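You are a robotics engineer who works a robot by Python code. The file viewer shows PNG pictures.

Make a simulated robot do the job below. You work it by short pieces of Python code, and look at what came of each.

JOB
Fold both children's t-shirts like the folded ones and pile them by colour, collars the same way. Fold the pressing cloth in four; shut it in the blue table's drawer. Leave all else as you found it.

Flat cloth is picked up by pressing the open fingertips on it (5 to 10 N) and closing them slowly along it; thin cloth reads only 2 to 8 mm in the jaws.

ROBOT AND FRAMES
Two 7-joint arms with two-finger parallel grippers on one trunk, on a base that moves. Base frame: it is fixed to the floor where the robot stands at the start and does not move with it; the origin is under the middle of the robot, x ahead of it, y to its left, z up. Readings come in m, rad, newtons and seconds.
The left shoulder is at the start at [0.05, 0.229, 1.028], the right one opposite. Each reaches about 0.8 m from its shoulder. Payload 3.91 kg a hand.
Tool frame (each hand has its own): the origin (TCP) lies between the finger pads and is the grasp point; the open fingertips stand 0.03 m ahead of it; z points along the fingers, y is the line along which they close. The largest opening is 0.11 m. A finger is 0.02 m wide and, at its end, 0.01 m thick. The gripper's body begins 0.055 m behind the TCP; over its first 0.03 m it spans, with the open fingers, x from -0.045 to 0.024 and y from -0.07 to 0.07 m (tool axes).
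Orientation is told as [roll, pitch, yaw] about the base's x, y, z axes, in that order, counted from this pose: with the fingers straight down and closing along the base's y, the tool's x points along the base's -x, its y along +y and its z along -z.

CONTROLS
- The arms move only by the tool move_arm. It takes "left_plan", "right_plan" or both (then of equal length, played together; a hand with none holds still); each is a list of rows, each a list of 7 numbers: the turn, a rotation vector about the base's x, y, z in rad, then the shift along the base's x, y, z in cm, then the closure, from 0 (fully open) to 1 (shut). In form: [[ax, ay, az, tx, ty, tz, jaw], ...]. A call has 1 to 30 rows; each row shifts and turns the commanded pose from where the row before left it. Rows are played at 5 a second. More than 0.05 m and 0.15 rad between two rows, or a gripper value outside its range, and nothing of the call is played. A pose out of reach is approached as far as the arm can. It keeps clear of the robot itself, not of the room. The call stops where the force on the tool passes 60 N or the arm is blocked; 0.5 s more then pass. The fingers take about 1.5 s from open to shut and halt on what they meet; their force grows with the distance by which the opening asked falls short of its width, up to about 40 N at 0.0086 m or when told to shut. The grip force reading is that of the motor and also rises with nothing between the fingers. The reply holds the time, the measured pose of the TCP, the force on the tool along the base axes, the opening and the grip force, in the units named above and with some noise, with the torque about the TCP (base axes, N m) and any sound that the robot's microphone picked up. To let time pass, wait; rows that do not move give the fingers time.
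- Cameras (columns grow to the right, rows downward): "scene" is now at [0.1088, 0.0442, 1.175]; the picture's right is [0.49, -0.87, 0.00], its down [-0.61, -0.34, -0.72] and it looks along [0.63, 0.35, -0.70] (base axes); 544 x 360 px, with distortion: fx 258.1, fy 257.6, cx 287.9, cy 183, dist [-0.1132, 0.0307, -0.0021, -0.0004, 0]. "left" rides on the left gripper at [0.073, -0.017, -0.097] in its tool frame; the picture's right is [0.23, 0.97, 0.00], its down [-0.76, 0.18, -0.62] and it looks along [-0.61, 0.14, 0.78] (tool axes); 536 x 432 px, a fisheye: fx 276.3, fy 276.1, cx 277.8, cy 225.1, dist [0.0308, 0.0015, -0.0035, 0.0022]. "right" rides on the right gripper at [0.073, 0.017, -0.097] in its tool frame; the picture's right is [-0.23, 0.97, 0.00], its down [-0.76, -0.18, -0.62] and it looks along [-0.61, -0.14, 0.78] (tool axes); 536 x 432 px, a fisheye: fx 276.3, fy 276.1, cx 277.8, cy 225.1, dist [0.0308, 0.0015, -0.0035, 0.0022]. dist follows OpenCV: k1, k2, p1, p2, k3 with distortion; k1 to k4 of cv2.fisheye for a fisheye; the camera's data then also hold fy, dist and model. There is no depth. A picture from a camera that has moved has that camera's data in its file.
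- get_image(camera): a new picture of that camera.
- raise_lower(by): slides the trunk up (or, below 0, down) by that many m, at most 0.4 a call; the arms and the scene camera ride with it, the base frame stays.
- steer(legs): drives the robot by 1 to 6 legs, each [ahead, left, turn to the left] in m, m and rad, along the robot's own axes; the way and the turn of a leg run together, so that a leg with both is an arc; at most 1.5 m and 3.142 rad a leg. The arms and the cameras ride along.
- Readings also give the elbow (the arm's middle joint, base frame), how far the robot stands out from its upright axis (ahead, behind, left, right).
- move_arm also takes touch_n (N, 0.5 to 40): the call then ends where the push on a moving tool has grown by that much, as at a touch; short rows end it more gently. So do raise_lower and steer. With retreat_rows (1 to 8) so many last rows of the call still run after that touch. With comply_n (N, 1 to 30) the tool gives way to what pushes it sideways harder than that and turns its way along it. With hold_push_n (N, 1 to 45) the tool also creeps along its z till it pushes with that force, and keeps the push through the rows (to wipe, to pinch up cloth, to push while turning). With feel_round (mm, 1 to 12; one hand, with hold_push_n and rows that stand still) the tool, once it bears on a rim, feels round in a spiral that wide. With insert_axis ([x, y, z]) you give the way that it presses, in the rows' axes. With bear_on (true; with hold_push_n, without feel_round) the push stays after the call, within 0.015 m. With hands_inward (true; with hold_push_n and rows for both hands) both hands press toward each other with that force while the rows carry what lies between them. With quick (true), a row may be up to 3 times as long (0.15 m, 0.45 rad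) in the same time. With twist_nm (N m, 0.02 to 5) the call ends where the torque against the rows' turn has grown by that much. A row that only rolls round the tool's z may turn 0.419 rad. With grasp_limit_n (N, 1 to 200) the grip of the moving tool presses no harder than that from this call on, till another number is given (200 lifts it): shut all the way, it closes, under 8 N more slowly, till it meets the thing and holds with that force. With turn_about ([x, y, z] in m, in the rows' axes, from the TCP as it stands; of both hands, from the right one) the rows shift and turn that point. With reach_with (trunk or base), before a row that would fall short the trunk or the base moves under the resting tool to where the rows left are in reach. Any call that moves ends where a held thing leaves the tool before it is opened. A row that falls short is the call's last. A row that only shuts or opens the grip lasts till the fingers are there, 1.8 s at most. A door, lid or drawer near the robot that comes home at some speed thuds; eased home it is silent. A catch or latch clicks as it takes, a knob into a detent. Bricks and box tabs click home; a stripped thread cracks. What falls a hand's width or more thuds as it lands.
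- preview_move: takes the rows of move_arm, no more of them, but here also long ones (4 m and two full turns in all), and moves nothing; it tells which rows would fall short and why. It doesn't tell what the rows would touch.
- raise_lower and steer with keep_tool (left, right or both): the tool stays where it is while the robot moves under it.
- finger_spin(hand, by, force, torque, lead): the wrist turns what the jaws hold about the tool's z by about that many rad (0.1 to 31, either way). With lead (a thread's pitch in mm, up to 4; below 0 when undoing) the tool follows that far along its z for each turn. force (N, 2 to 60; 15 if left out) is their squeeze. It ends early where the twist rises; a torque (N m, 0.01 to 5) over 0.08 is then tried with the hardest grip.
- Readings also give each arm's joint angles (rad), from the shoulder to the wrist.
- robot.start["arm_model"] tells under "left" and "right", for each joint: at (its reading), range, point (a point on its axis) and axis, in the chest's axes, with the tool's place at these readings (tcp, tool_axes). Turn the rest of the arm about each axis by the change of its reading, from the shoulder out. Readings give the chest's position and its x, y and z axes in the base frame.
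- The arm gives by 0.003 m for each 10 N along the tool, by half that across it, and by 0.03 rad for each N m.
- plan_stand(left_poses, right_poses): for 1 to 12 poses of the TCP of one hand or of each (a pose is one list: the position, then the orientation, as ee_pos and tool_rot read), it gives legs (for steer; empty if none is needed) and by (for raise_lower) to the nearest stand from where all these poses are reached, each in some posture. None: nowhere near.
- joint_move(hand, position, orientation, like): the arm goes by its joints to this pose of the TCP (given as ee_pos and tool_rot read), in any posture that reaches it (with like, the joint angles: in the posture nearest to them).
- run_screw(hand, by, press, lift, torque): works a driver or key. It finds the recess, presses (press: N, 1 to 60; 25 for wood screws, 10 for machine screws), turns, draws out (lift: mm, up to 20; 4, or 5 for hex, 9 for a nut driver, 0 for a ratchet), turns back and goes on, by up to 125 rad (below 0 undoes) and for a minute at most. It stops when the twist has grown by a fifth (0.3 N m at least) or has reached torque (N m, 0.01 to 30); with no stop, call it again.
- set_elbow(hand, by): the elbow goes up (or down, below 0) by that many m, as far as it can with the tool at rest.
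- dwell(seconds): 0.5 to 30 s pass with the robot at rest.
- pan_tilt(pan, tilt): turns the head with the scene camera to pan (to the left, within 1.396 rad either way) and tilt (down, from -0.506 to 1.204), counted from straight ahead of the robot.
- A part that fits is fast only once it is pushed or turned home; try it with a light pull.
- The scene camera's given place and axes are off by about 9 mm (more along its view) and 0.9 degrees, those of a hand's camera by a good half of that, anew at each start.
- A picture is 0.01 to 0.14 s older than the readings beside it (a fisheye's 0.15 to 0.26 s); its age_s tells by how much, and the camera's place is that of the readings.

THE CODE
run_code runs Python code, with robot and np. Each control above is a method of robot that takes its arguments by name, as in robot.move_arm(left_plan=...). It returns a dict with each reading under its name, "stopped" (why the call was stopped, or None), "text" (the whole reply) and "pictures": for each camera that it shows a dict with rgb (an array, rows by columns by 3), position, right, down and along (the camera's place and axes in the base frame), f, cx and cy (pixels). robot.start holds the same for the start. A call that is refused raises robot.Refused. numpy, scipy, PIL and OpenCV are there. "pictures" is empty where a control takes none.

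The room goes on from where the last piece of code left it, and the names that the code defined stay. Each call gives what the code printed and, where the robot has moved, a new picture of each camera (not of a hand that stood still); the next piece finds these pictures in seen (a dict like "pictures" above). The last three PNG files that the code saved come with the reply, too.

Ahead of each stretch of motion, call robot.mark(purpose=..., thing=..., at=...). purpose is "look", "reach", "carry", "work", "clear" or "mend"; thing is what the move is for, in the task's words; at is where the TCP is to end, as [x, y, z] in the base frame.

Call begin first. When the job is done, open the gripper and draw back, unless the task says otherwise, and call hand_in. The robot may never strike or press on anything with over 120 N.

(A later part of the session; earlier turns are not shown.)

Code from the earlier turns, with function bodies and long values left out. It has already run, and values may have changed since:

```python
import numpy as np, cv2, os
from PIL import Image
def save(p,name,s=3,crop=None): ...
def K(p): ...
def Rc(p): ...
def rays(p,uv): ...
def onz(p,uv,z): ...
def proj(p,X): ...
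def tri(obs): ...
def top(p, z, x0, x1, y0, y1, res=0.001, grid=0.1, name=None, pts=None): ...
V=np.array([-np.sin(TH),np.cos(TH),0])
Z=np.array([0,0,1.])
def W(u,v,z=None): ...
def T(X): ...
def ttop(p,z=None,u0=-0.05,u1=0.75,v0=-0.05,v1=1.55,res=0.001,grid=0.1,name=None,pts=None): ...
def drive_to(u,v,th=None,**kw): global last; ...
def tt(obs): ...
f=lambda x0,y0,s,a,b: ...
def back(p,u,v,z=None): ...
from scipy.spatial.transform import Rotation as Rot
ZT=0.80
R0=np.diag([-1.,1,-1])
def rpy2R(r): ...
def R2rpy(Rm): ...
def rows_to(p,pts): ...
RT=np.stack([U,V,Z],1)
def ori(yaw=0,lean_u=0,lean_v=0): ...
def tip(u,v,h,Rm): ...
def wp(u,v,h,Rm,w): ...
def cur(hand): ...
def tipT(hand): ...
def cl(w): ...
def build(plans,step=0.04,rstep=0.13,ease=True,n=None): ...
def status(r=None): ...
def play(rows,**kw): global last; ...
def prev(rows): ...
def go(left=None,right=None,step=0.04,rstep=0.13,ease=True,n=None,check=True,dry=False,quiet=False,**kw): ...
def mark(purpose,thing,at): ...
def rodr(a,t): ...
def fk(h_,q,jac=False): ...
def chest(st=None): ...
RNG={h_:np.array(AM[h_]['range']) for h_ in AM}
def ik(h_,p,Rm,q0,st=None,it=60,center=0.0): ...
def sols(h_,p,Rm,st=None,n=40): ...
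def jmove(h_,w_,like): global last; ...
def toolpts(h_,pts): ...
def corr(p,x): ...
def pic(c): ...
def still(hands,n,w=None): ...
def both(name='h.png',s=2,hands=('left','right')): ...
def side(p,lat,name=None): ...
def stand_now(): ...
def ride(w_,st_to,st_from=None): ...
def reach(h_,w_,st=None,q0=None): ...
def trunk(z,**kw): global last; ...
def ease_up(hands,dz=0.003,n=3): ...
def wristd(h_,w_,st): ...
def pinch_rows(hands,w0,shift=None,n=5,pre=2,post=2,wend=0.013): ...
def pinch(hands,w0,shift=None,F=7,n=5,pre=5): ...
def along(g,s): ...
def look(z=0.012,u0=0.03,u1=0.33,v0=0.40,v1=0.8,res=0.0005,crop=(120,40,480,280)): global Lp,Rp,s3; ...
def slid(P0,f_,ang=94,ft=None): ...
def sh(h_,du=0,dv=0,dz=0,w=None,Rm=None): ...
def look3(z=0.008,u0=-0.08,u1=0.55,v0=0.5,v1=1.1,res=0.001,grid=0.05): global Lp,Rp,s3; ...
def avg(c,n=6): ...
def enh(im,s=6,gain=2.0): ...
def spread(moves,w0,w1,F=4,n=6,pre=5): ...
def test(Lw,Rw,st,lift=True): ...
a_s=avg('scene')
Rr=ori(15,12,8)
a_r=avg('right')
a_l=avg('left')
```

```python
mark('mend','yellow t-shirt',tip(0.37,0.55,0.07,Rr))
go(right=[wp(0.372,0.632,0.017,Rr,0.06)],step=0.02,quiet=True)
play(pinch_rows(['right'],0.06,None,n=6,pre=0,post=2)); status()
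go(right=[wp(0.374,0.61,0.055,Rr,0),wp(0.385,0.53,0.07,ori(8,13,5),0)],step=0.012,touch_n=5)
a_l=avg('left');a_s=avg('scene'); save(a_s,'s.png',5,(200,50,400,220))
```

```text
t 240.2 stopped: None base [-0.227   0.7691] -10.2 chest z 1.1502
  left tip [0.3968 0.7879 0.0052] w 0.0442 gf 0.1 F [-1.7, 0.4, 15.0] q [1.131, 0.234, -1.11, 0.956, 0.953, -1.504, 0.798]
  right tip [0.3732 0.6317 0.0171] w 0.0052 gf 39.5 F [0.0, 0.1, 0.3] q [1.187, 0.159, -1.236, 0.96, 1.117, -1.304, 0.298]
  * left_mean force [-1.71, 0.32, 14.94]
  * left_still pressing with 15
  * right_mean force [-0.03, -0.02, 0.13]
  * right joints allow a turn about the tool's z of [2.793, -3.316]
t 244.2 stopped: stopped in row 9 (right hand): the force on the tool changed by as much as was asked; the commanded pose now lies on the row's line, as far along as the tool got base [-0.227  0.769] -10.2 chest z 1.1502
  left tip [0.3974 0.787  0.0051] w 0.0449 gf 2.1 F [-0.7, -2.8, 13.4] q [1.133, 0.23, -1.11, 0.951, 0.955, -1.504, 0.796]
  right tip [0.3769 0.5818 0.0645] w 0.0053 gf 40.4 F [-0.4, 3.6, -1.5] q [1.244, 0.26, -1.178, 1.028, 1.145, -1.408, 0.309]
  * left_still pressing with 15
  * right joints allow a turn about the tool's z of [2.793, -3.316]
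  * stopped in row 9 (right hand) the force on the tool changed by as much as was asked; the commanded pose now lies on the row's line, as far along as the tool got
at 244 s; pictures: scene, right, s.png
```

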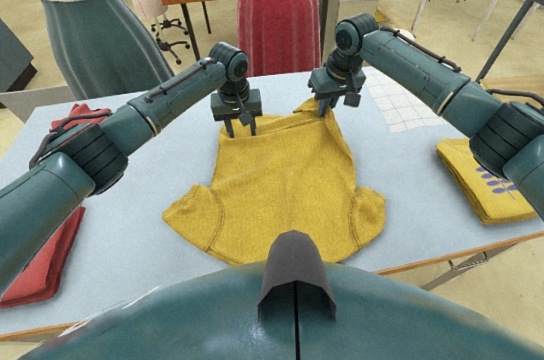

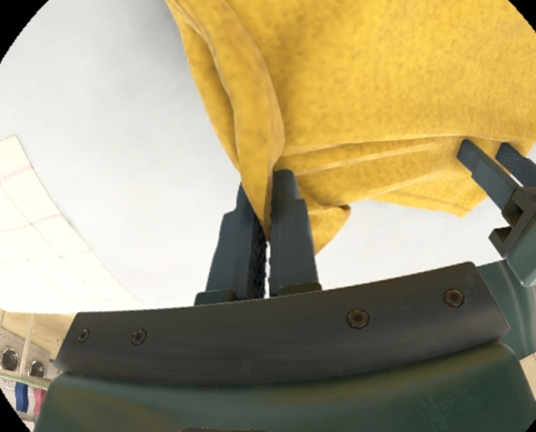

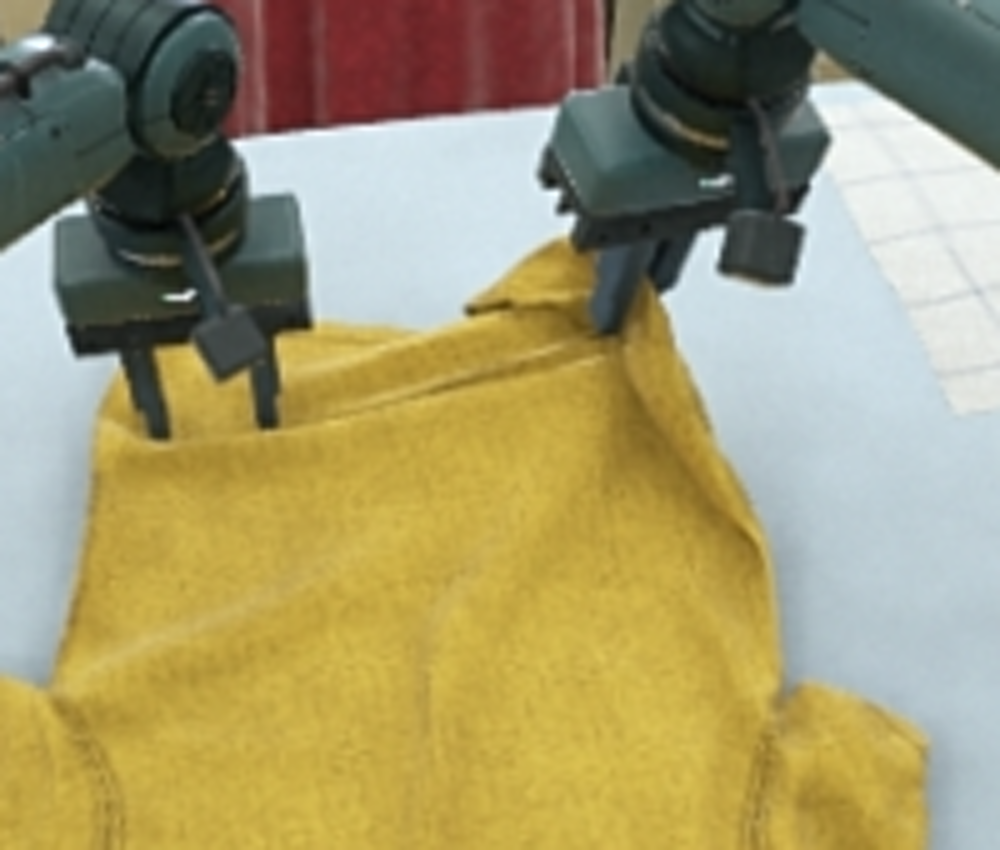

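```python
a_r=avg('right'); Image.fromarray(enh(a_r['rgb'][60:290,180:420],4,1.8)).save('r.png')
Image.fromarray(enh(a_l['rgb'][20:280,0:260],4,1.8)).save('l.png')
```

```text
at 244 s; pictures: r.png, l.png
```

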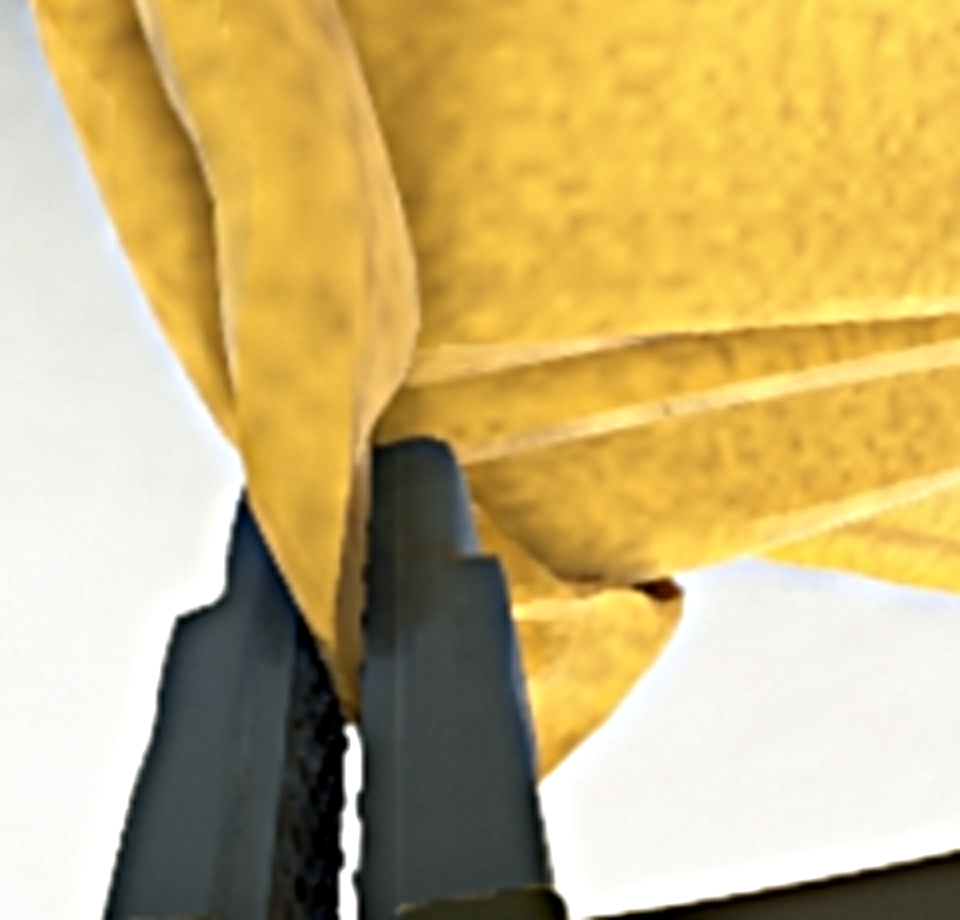

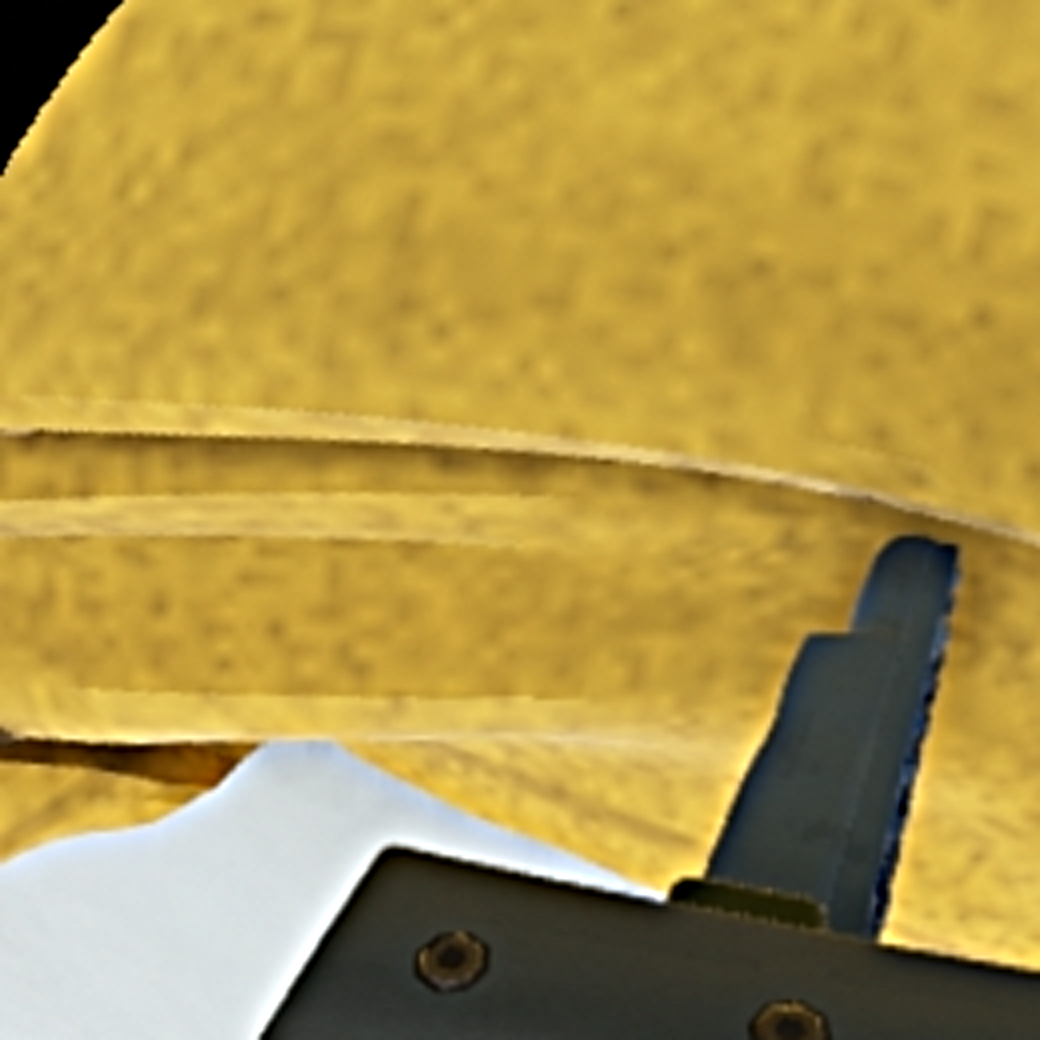

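```python
for i in range(2):
    r=play({'right_plan':[[0,0,0,*map(float,(-0.004*V+0.0008*Z)*100),1.0] for k in range(3)]}); status()
a_r=avg('right'); Image.fromarray(enh(a_r['rgb'][60:290,180:420],4,1.8)).save('r.png')
a_s=avg('scene'); save(a_s,'s.png',5,(200,50,400,220))
```

```text
t 245.5 stopped: None base [-0.227   0.7691] -10.2 chest z 1.1502
  left tip [0.3974 0.7858 0.0051] w 0.0451 gf 2.6 F [-0.3, -4.5, 14.4] q [1.131, 0.229, -1.108, 0.949, 0.955, -1.503, 0.794]
  right tip [0.3774 0.5713 0.0665] w 0.0053 gf 40.1 F [-0.4, 7.0, -2.5] q [1.246, 0.278, -1.169, 1.026, 1.152, -1.414, 0.291]
  * left_still pressing with 15
  * right joints allow a turn about the tool's z of [2.793, -3.316]
t 246.8 stopped: None base [-0.227   0.7691] -10.2 chest z 1.1502
  left tip [0.3974 0.7845 0.0051] w 0.0445 gf 0.0 F [0.6, -6.5, 13.7] q [1.131, 0.229, -1.108, 0.951, 0.955, -1.501, 0.796]
  right tip [0.3776 0.5605 0.0686] w 0.0054 gf 39.8 F [-0.8, 8.8, -2.8] q [1.246, 0.297, -1.159, 1.03, 1.159, -1.417, 0.269]
  * left_still pressing with 15
  * right joints allow a turn about the tool's z of [2.793, -3.316]
at 247 s; pictures: scene, right, r.png, s.png
```

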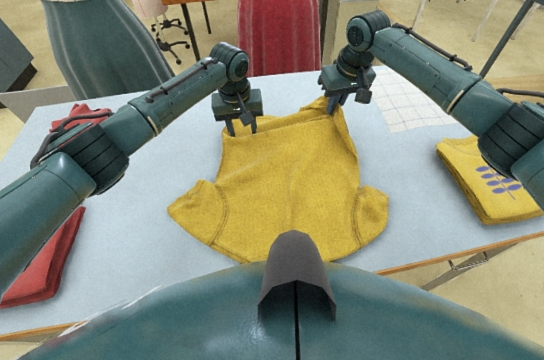

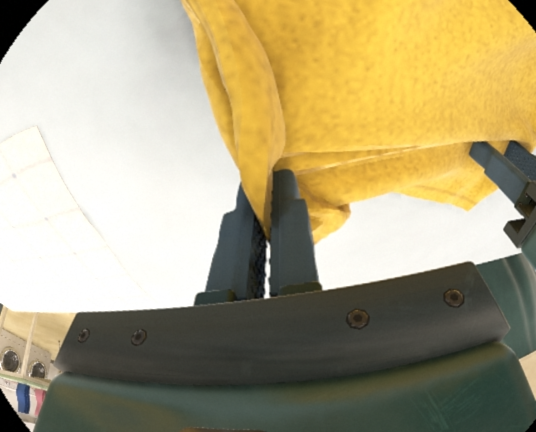

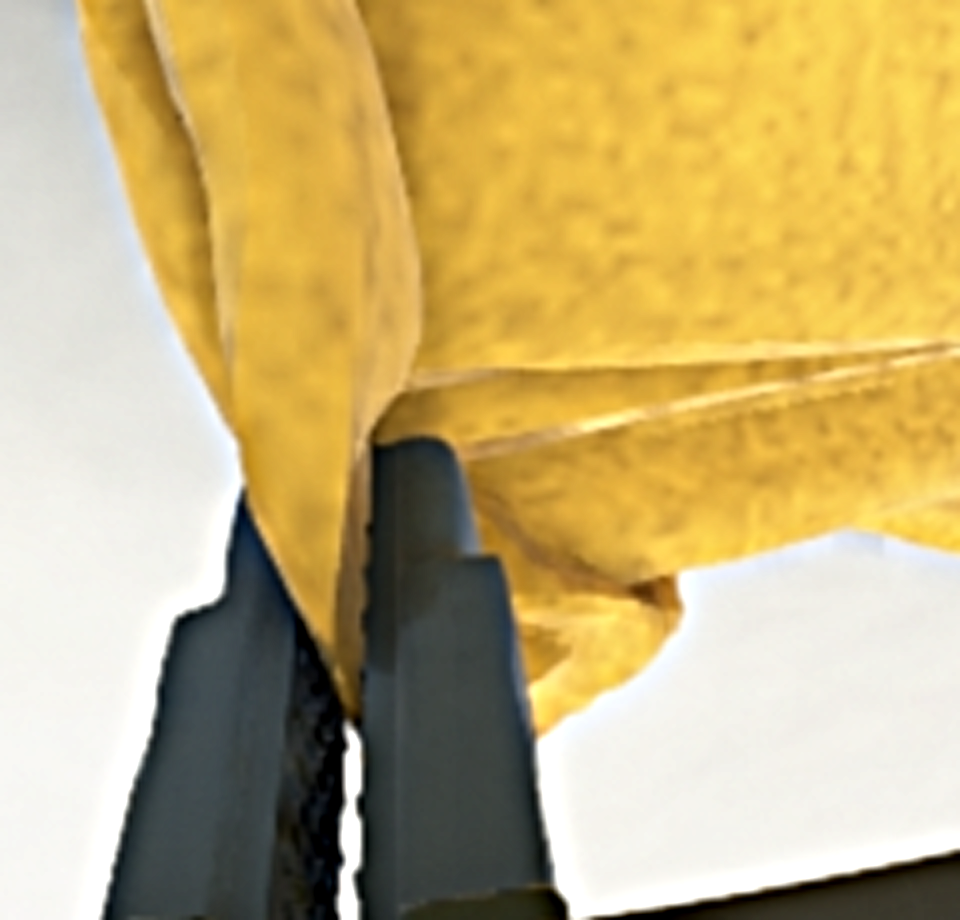

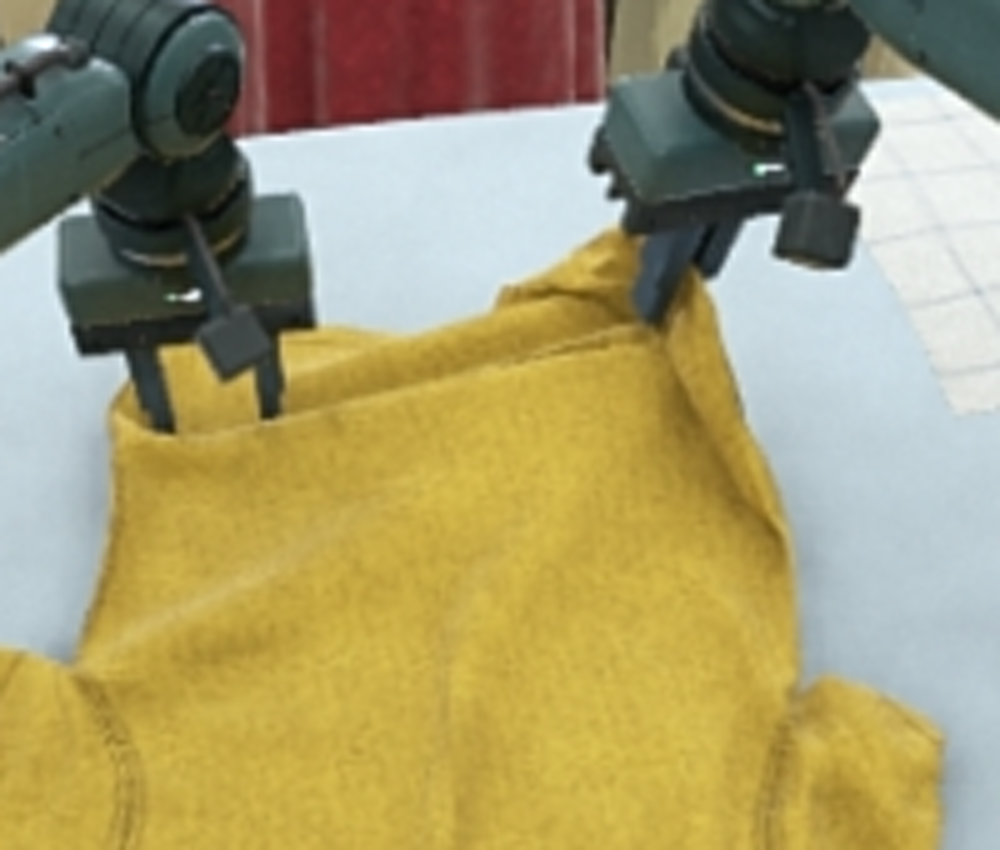

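```python
mark('mend','yellow t-shirt',tip(0.35,0.58,0.07,ori(10,13,6)))
go(right=[wp(0.377,0.567,0.03,ori(10,13,6),0),wp(0.377,0.568,0.02,ori(10,13,6),0.01),wp(0.377,0.568,0.02,ori(10,13,6),0.06),wp(0.36,0.57,0.075,ori(10,14,6),0.06)],step=0.025)
a_r=avg('right'); Image.fromarray(enh(a_r['rgb'][30:260,180:420],4,1.8)).save('r.png')
a_s=avg('scene'); save(a_s,'s.png',5,(200,50,400,220))
a_l=avg('left');Image.fromarray(enh(a_l['rgb'][20:280,0:260],4,1.8)).save('l.png')
```

```text
t 251.1 stopped: None base [-0.227   0.7691] -10.2 chest z 1.1496
  left tip [0.3979 0.7858 0.0051] w 0.0442 gf 0.0 F [-0.3, -3.5, 15.2] q [1.133, 0.227, -1.11, 0.946, 0.953, -1.503, 0.792]
  right tip [0.3605 0.5654 0.0758] w 0.0596 gf 0.2 F [-0.3, -0.1, 0.0] q [1.236, 0.353, -1.183, 1.194, 1.121, -1.44, 0.414]
  * left_still pressing with 15
  * right joints allow a turn about the tool's z of [3.316, -3.491]
at 251 s; pictures: scene, right, r.png, s.png, l.png
```

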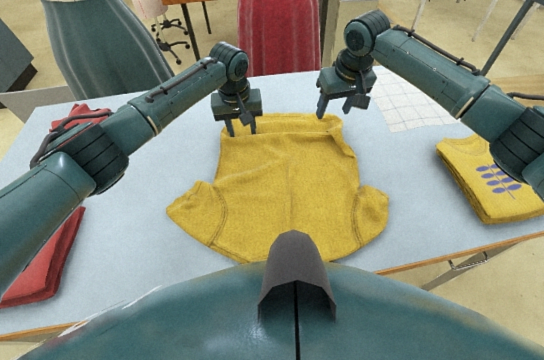

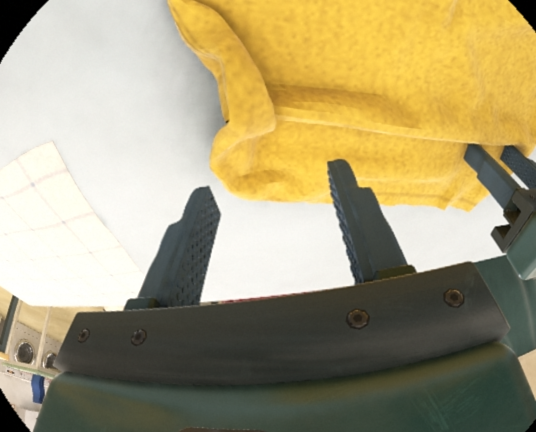

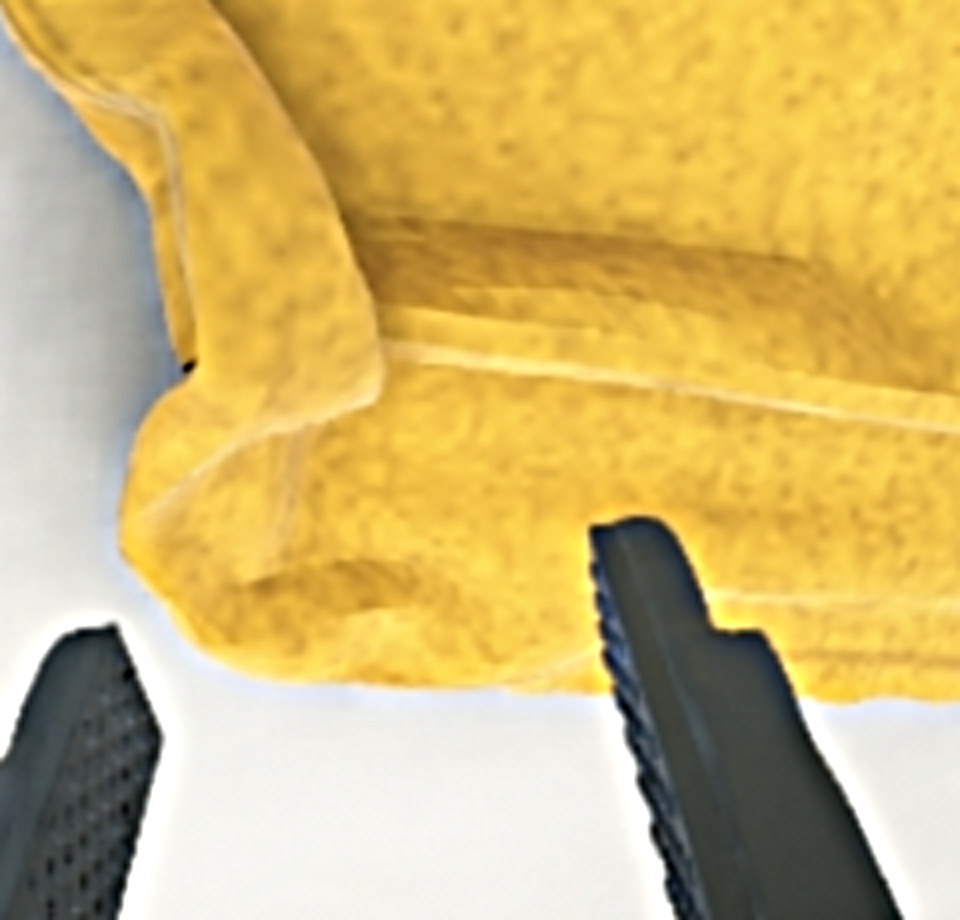

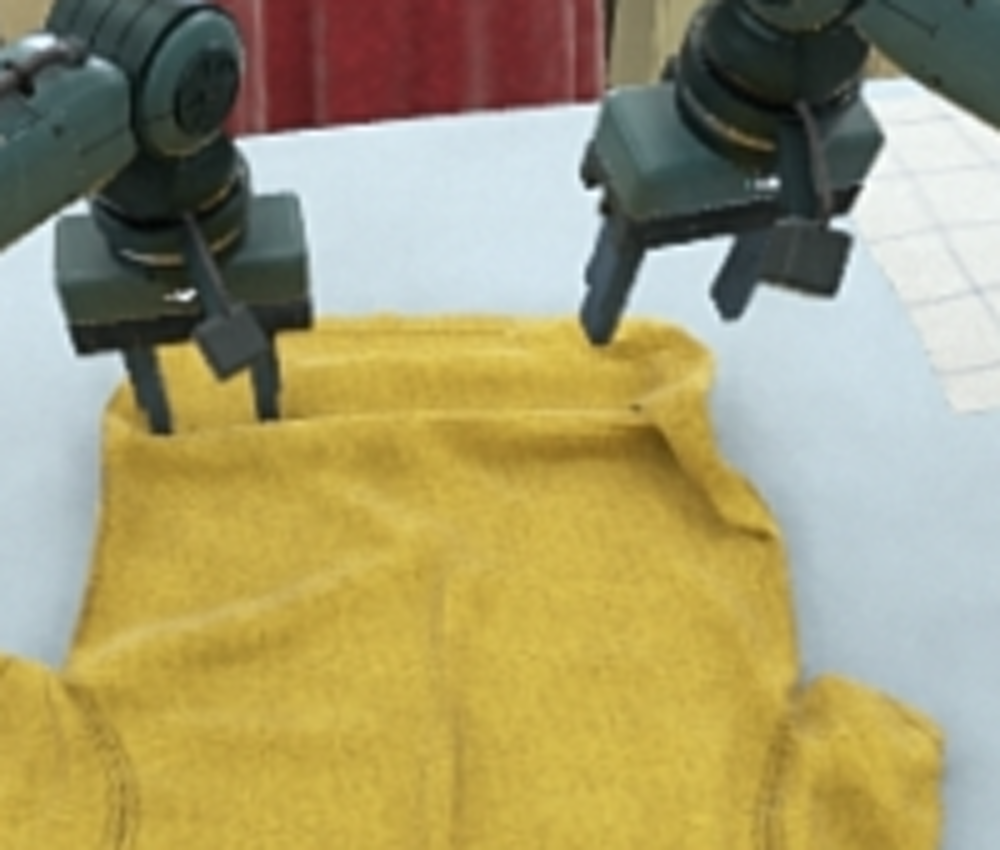

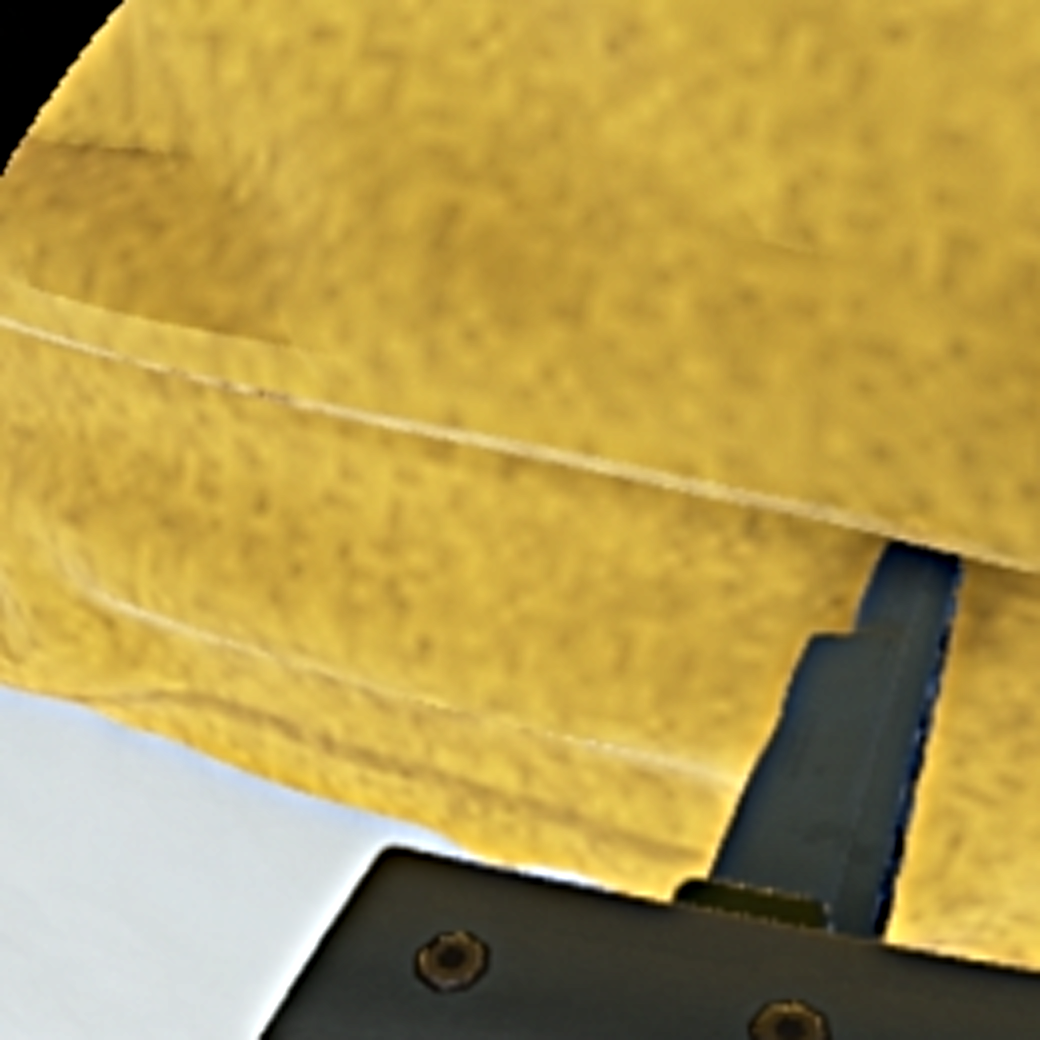

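```python
Image.fromarray(np.hstack([ttop(p_,ZT+0.012,0.10,0.52,0.46,0.92,res=0.0007,grid=0.05) for p_ in (a_s,a_r)])).save('t.png')
Image.fromarray(enh(a_s['rgb'][100:190,290:375],10,2.0)).save('s.png')
```

```text
at 251 s; pictures: t.png, s.png
```

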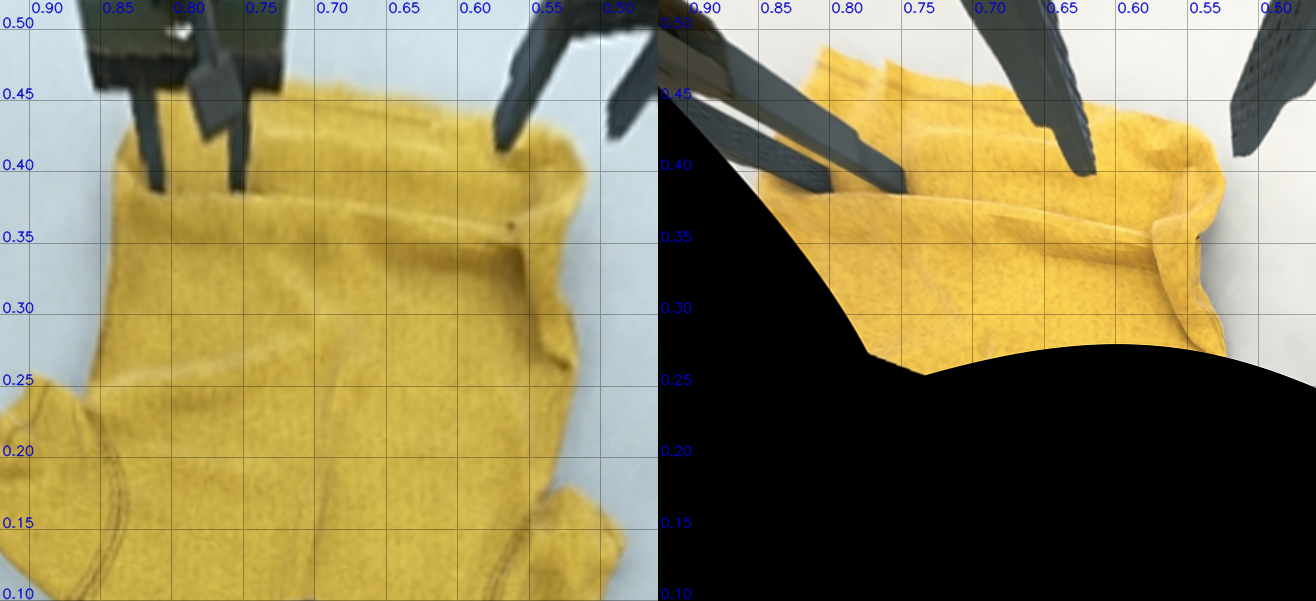

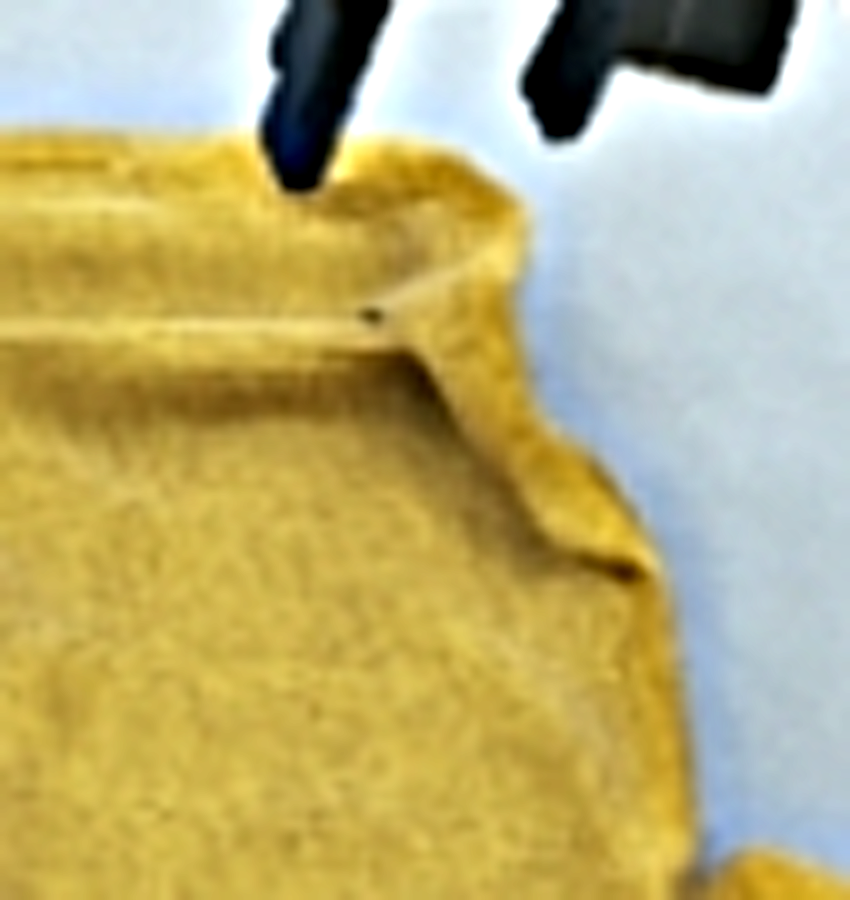

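```python
RL=ori(-12,19,0); RR=ori(-10,18,0)
mark('mend','yellow t-shirt',tip(0.466,0.787,0.01,RL))
go(left=[wp(0.40,0.786,0.035,ori(-3,9,0),0.04),wp(0.455,0.787,0.035,RL,0.036),wp(0.466,0.787,0.014,RL,0.036)],
   right=[wp(0.385,0.585,0.06,ori(3,15,4),0.05),wp(0.42,0.612,0.04,RR,0.036),wp(0.43,0.617,0.018,RR,0.036)],step=0.03)
look3(0.008,0.25,0.55,0.48,0.88,res=0.0008)
```

```text
t 252.5 stopped: None base [-0.227   0.7691] -10.2 chest z 1.1497
  left tip [0.4655 0.79   0.0083] w 0.036 gf 0.1 F [-1.3, 0.2, 6.7] q [1.183, 0.166, -1.154, 0.763, 0.833, -1.278, 0.534]
  right tip [0.4296 0.6179 0.0179] w 0.036 gf 0.2 F [-0.5, -0.1, -0.1] q [1.248, -0.047, -1.208, 0.572, 0.953, -1.211, 0.604]
  * left joints allow a turn about the tool's z of [3.665, -2.618]
  * right joints allow a turn about the tool's z of [2.443, -3.665]
at 252 s; pictures: scene, right, left, t.png
```

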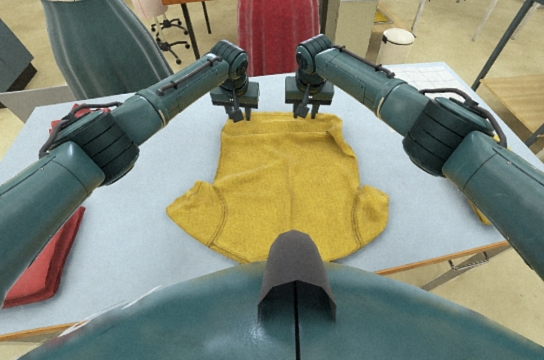

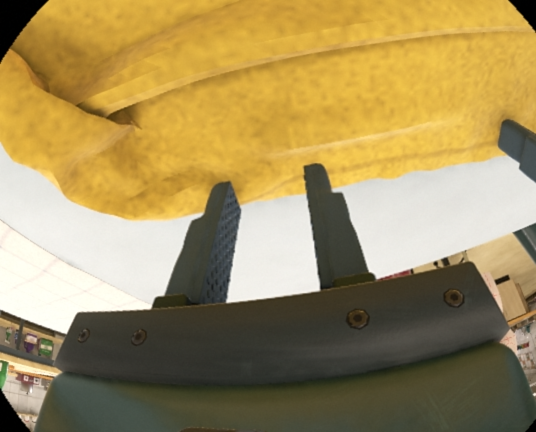

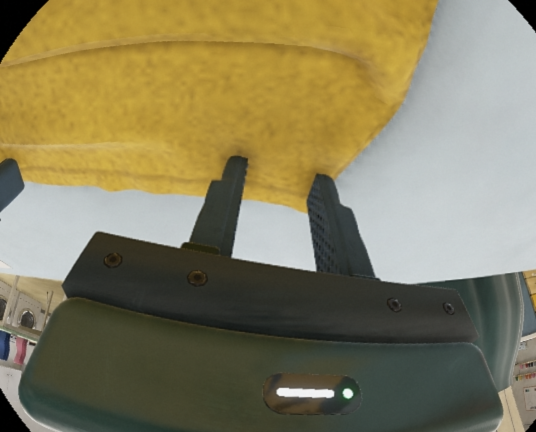

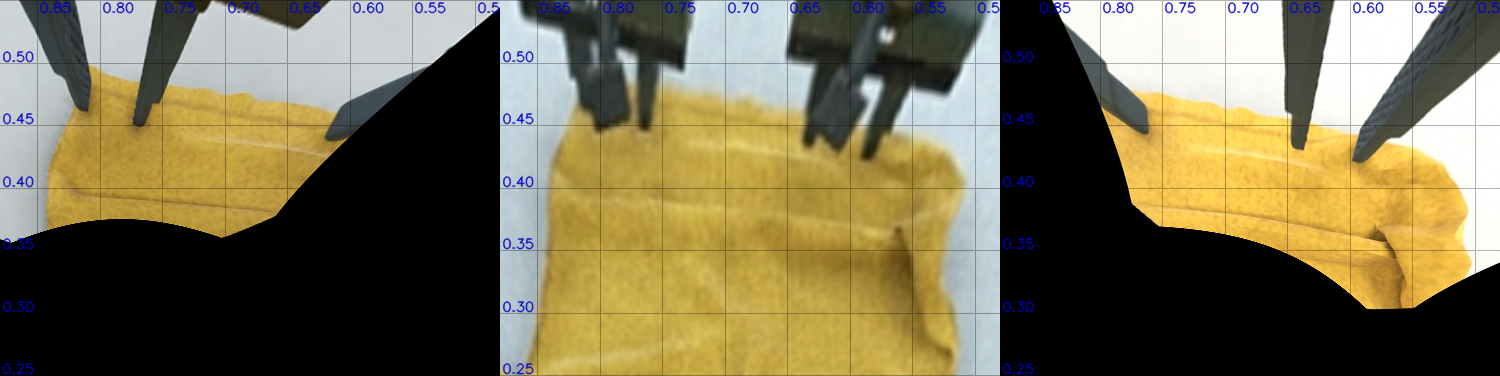

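```python
a_r=avg('right'); Image.fromarray(enh(a_r['rgb'][30:240,0:240],4.5,2.0)).save('r.png')
```

```text
at 252 s; pictures: r.png
```

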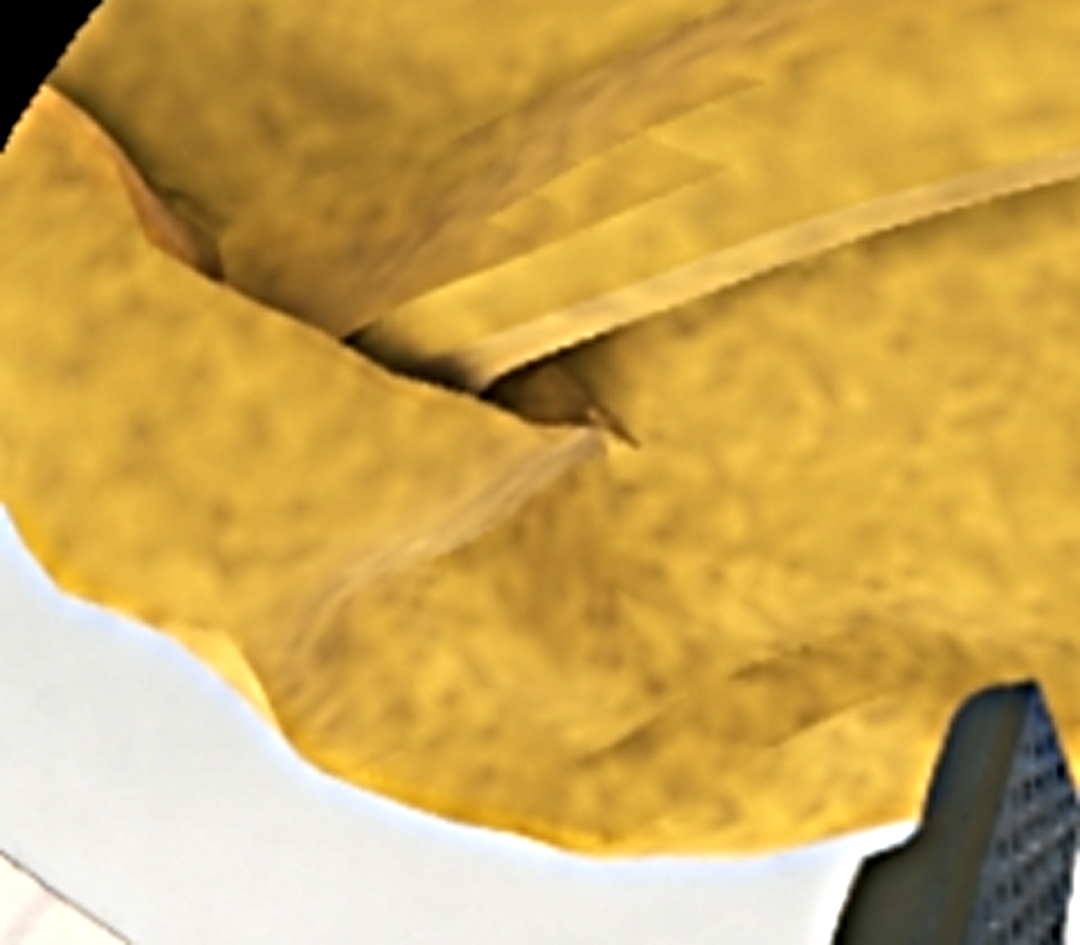

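```python
mark('mend','yellow t-shirt',tip(0.37,0.62,0.2,ori(-10,30,0)))
pinch(['left','right'],0.036,F=6,pre=5)
go(left=[wp(0.455,0.79,0.06,RL,0),wp(0.40,0.79,0.20,ori(-12,35,0),0)],right=[wp(0.425,0.617,0.06,RR,0),wp(0.385,0.62,0.20,ori(-10,35,0),0)],step=0.035)
a_s=avg('scene'); save(a_s,'s.png',5,(190,20,400,220))
a_r=avg('right'); save(a_r,'r.png',2)
```

```text
t 260.4 stopped: None base [-0.227   0.7691] -10.2 chest z 1.1495
  left tip [0.4657 0.789  0.0071] w 0.0044 gf 5.6 F [-1.0, -1.8, 6.1] q [1.178, 0.166, -1.148, 0.763, 0.833, -1.271, 0.529]
  right tip [0.4355 0.6187 0.0064] w 0.0044 gf 5.5 F [-1.0, 0.7, 5.8] q [1.248, -0.101, -1.196, 0.454, 0.951, -1.155, 0.546]
  * left_mean force [-0.67, -1.61, 5.84]
  * right_mean force [-0.79, 0.24, 5.02]
  * left joints allow a turn about the tool's z of [3.665, -2.618]
  * right joints allow a turn about the tool's z of [2.443, -3.491]
t 262.3 stopped: None base [-0.227   0.7691] -10.2 chest z 1.1504
  left tip [0.4    0.7917 0.1951] w 0.0043 gf 4.8 F [0.2, -1.0, -1.0] q [1.288, 0.436, -1.096, 1.595, 0.737, -1.676, 0.89]
  right tip [0.3851 0.6191 0.1958] w 0.0041 gf 4.2 F [-0.4, 1.1, -0.4] q [1.332, 0.3, -1.133, 1.449, 0.838, -1.489, 0.998]
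  * left joints allow a turn about the tool's z of [4.189, -2.967]
  * right joints allow a turn about the tool's z of [2.618, -4.189]
at 263 s; pictures: scene, right, left, s.png, r.png
```

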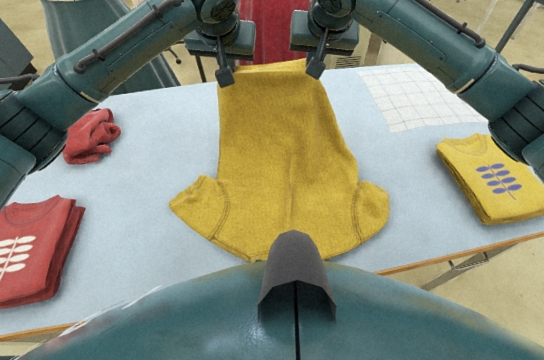

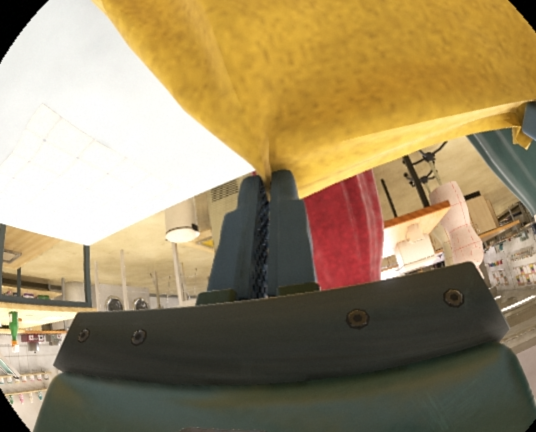

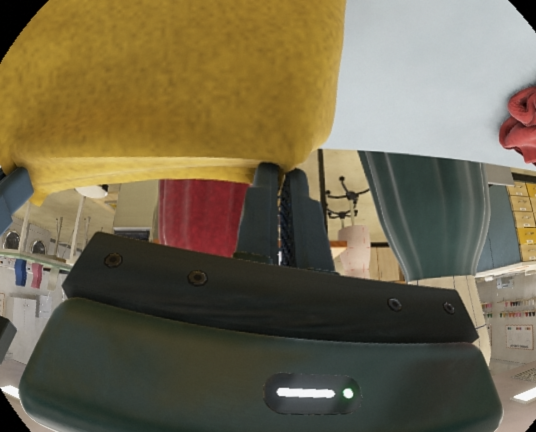

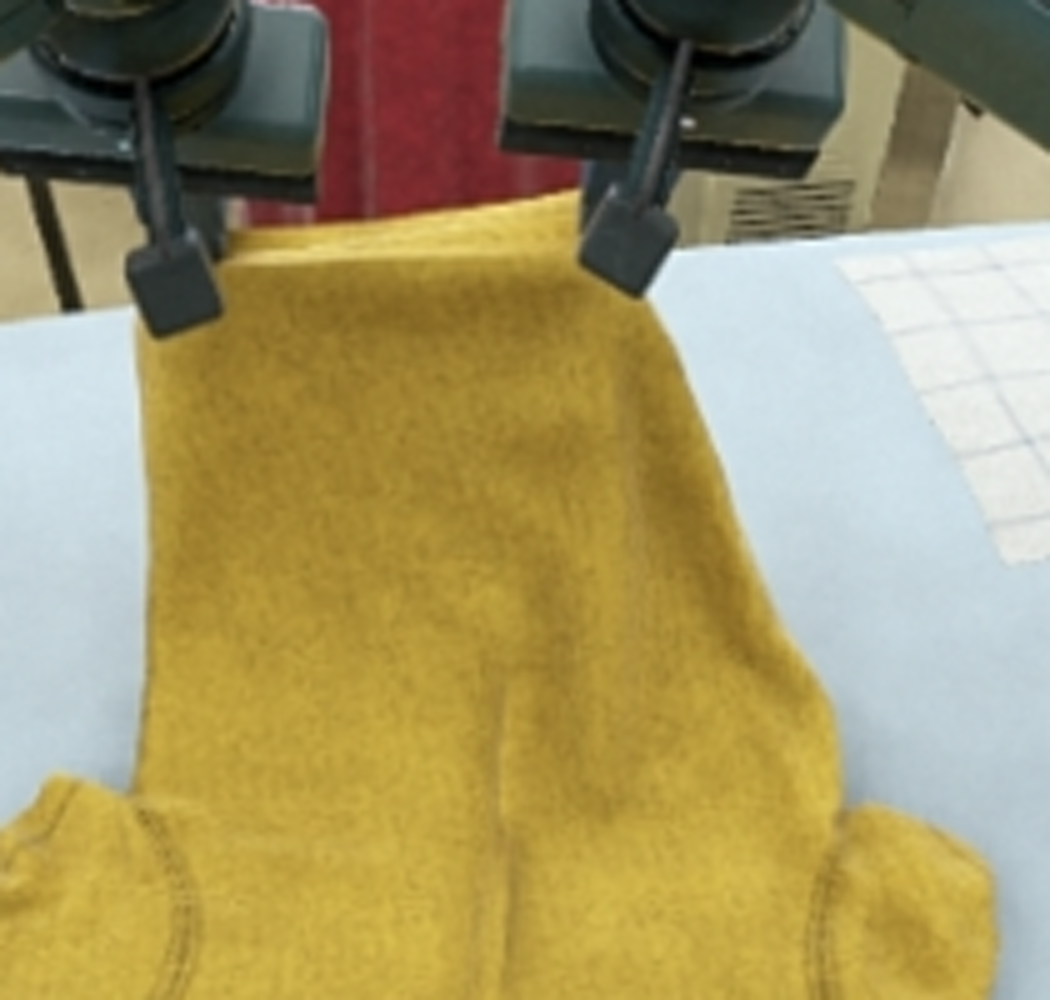

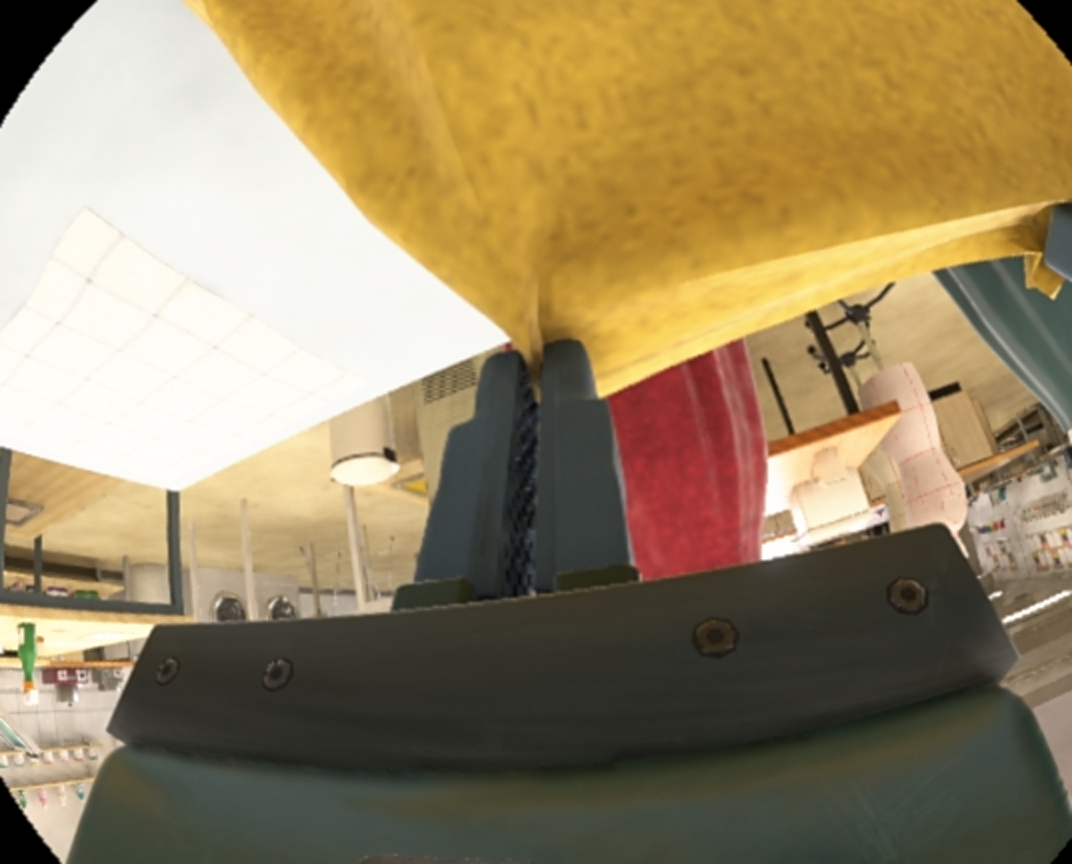

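```python
for st in [(-0.22,0.76,0,1.15),(-0.22,0.75,8,1.15),(-0.22,0.74,14,1.15)]:
    print(st)
    print(' L lay',reach('left',wp(0.485,0.89,0.012,ori(0,38,0),0),st)); print(' R lay',reach('right',wp(0.485,0.72,0.012,ori(0,38,0),0),st))
    print(' L hi',reach('left',wp(0.42,0.74,0.18,ori(-10,38,0),0),st)); print(' R hi',reach('right',wp(0.40,0.57,0.18,ori(-10,38,0),0),st))
    print(' R corner',reach('right',wp(0.485,0.915,0.005,ori(0,30,0),0),st)); print(' L sleeve end',reach('left',wp(0.13,0.69,0.02,ori(0,0,0),0),st))
```

```text
(-0.22, 0.76, 0, 1.15)
 L lay err 0.0000 q [ 1.08  0.28 -1.17  1.    0.59 -1.    0.79] margin 0.68
 R lay err 0.0000 q [ 1.15  0.05 -1.29  0.81  0.58 -0.99  0.91] margin 0.45
 L hi err 0.0000 q [ 1.41  0.09 -1.31  1.25  0.74 -1.45  0.92] margin 0.49
 R hi err 0.0000 q [ 1.29  0.69 -1.17  1.68  0.85 -1.39  1.09] margin 0.61
 R corner err 0.1619 q [ 1.25 -0.38 -1.48  0.05  0.85 -0.94  0.85] margin 0.02
 L sleeve end err 0.0001 q [ 1.19  0.07 -1.54  1.68  1.19 -1.61  1.6 ] margin 0.40
(-0.22, 0.75, 8, 1.15)
 L lay err 0.0000 q [ 1.14  0.04 -1.21  0.74  0.65 -0.9   0.65] margin 0.44
 R lay err 0.0000 q [ 1.11  0.27 -1.26  1.04  0.54 -1.09  1.02] margin 0.67
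 L hi err 0.0000 q [ 1.43 -0.09 -1.32  1.07  0.77 -1.36  0.83] margin 0.31
 R hi err 0.0000 q [ 1.24  0.89 -1.13  1.82  0.86 -1.43  1.17] margin 0.58
 R corner err 0.0835 q [ 1.27 -0.38 -1.44  0.05  0.85 -0.93  0.87] margin 0.02
 L sleeve end err 0.0001 q [ 1.2  -0.05 -1.57  1.58  1.21 -1.6   1.49] margin 0.35
(-0.22, 0.74, 14, 1.15)
 L lay err 0.0002 q [ 1.2  -0.18 -1.21  0.41  0.75 -0.78  0.47] margin 0.22
 R lay err 0.0000 q [ 1.07  0.42 -1.24  1.18  0.53 -1.14  1.1 ] margin 0.82
 L hi err 0.0001 q [ 1.45 -0.23 -1.34  0.93  0.8  -1.29  0.76] margin 0.17
 R hi err 0.0000 q [ 1.2   1.03 -1.09  1.92  0.86 -1.44  1.23] margin 0.56
 R corner err 0.0420 q [ 1.28 -0.38 -1.4   0.05  0.84 -0.94  0.88] margin 0.02
 L sleeve end err 0.0001 q [ 1.21 -0.14 -1.58  1.52  1.21 -1.59  1.41] margin 0.27
at 263 s; pictures: none, as the robot has not moved
```

```python
def oril(yaw,lean):
    """closing line stays level; fingers lean along the yawed forward axis"""
    Rm=Rot.from_euler('z',yaw,degrees=True).as_matrix()@Rot.from_rotvec(np.radians([0,-lean,0])).as_matrix()@R0
    return RT@Rm
QN={'left':[1.15,0.3,-1.15,1.1,0.9,-1.4,0.8],'right':[1.15,0.3,-1.15,1.1,0.9,-1.4,0.8]}
def marg(h_,w_,st):
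    q,e,el=ik(h_,w_[0],w_[1],QN[h_],st,center=0.2); lo,hi=RNG[h_].T
    return (np.minimum(q-lo,hi-q).min() if e<0.001 else -e*10)
a=0.75
res=[]
for th in (0,8,15,22):
  for dv0 in (0.0,0.04,0.08,0.12,0.16):
    st=(-0.22,a+dv0,th,1.15)
    mn=min(marg('left',wp(0.11,a+0.26,0.005,ori(-10),0),st),max(marg('left',wp(0.11,a-0.055,0.02,ori(y,0,lv),0),st) for y,lv in((-10,-15),(-30,-25))))
    mf=[min(marg('right',wp(0.455,a+0.165,0.005,oril(y,l),0),st),marg('right',wp(0.455,a+0.04,0.015,oril(y,l),0),st)) for y,l in((0,25),(15,25),(15,35))]
    print(th,dv0,round(mn,2),np.round(mf,2))
```

```text
0 0.0 0.3 [-2.01 -1.7  -1.47]
0 0.04 0.29 [-1.49 -1.17 -1.11]
0 0.08 0.31 [-0.96 -0.64  0.16]
0 0.12 0.34 [-0.41  0.13  0.33]
0 0.16 0.29 [0.25 0.33 0.46]
8 0.0 0.41 [-0.92 -0.61 -0.12]
8 0.04 0.41 [-0.4  -0.03  0.29]
8 0.08 0.4 [0.21 0.32 0.45]
8 0.12 0.28 [0.4  0.48 0.58]
8 0.16 0.15 [0.54 0.61 0.7 ]
15 0.0 0.46 [-0.11  0.18  0.37]
15 0.04 0.4 [0.32 0.42 0.52]
15 0.08 0.28 [0.5  0.57 0.66]
15 0.12 0.16 [0.64 0.7  0.78]
15 0.16 0.02 [0.72 0.81 0.89]
22 0.0 0.4 [0.41 0.51 0.6 ]
22 0.04 0.28 [0.58 0.66 0.73]
22 0.08 0.16 [0.69 0.78 0.86]
22 0.12 0.04 [0.69 0.78 0.87]
22 0.16 -0.73 [0.69 0.79 0.9 ]
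at 263 s; pictures: none, as the robot has not moved
```

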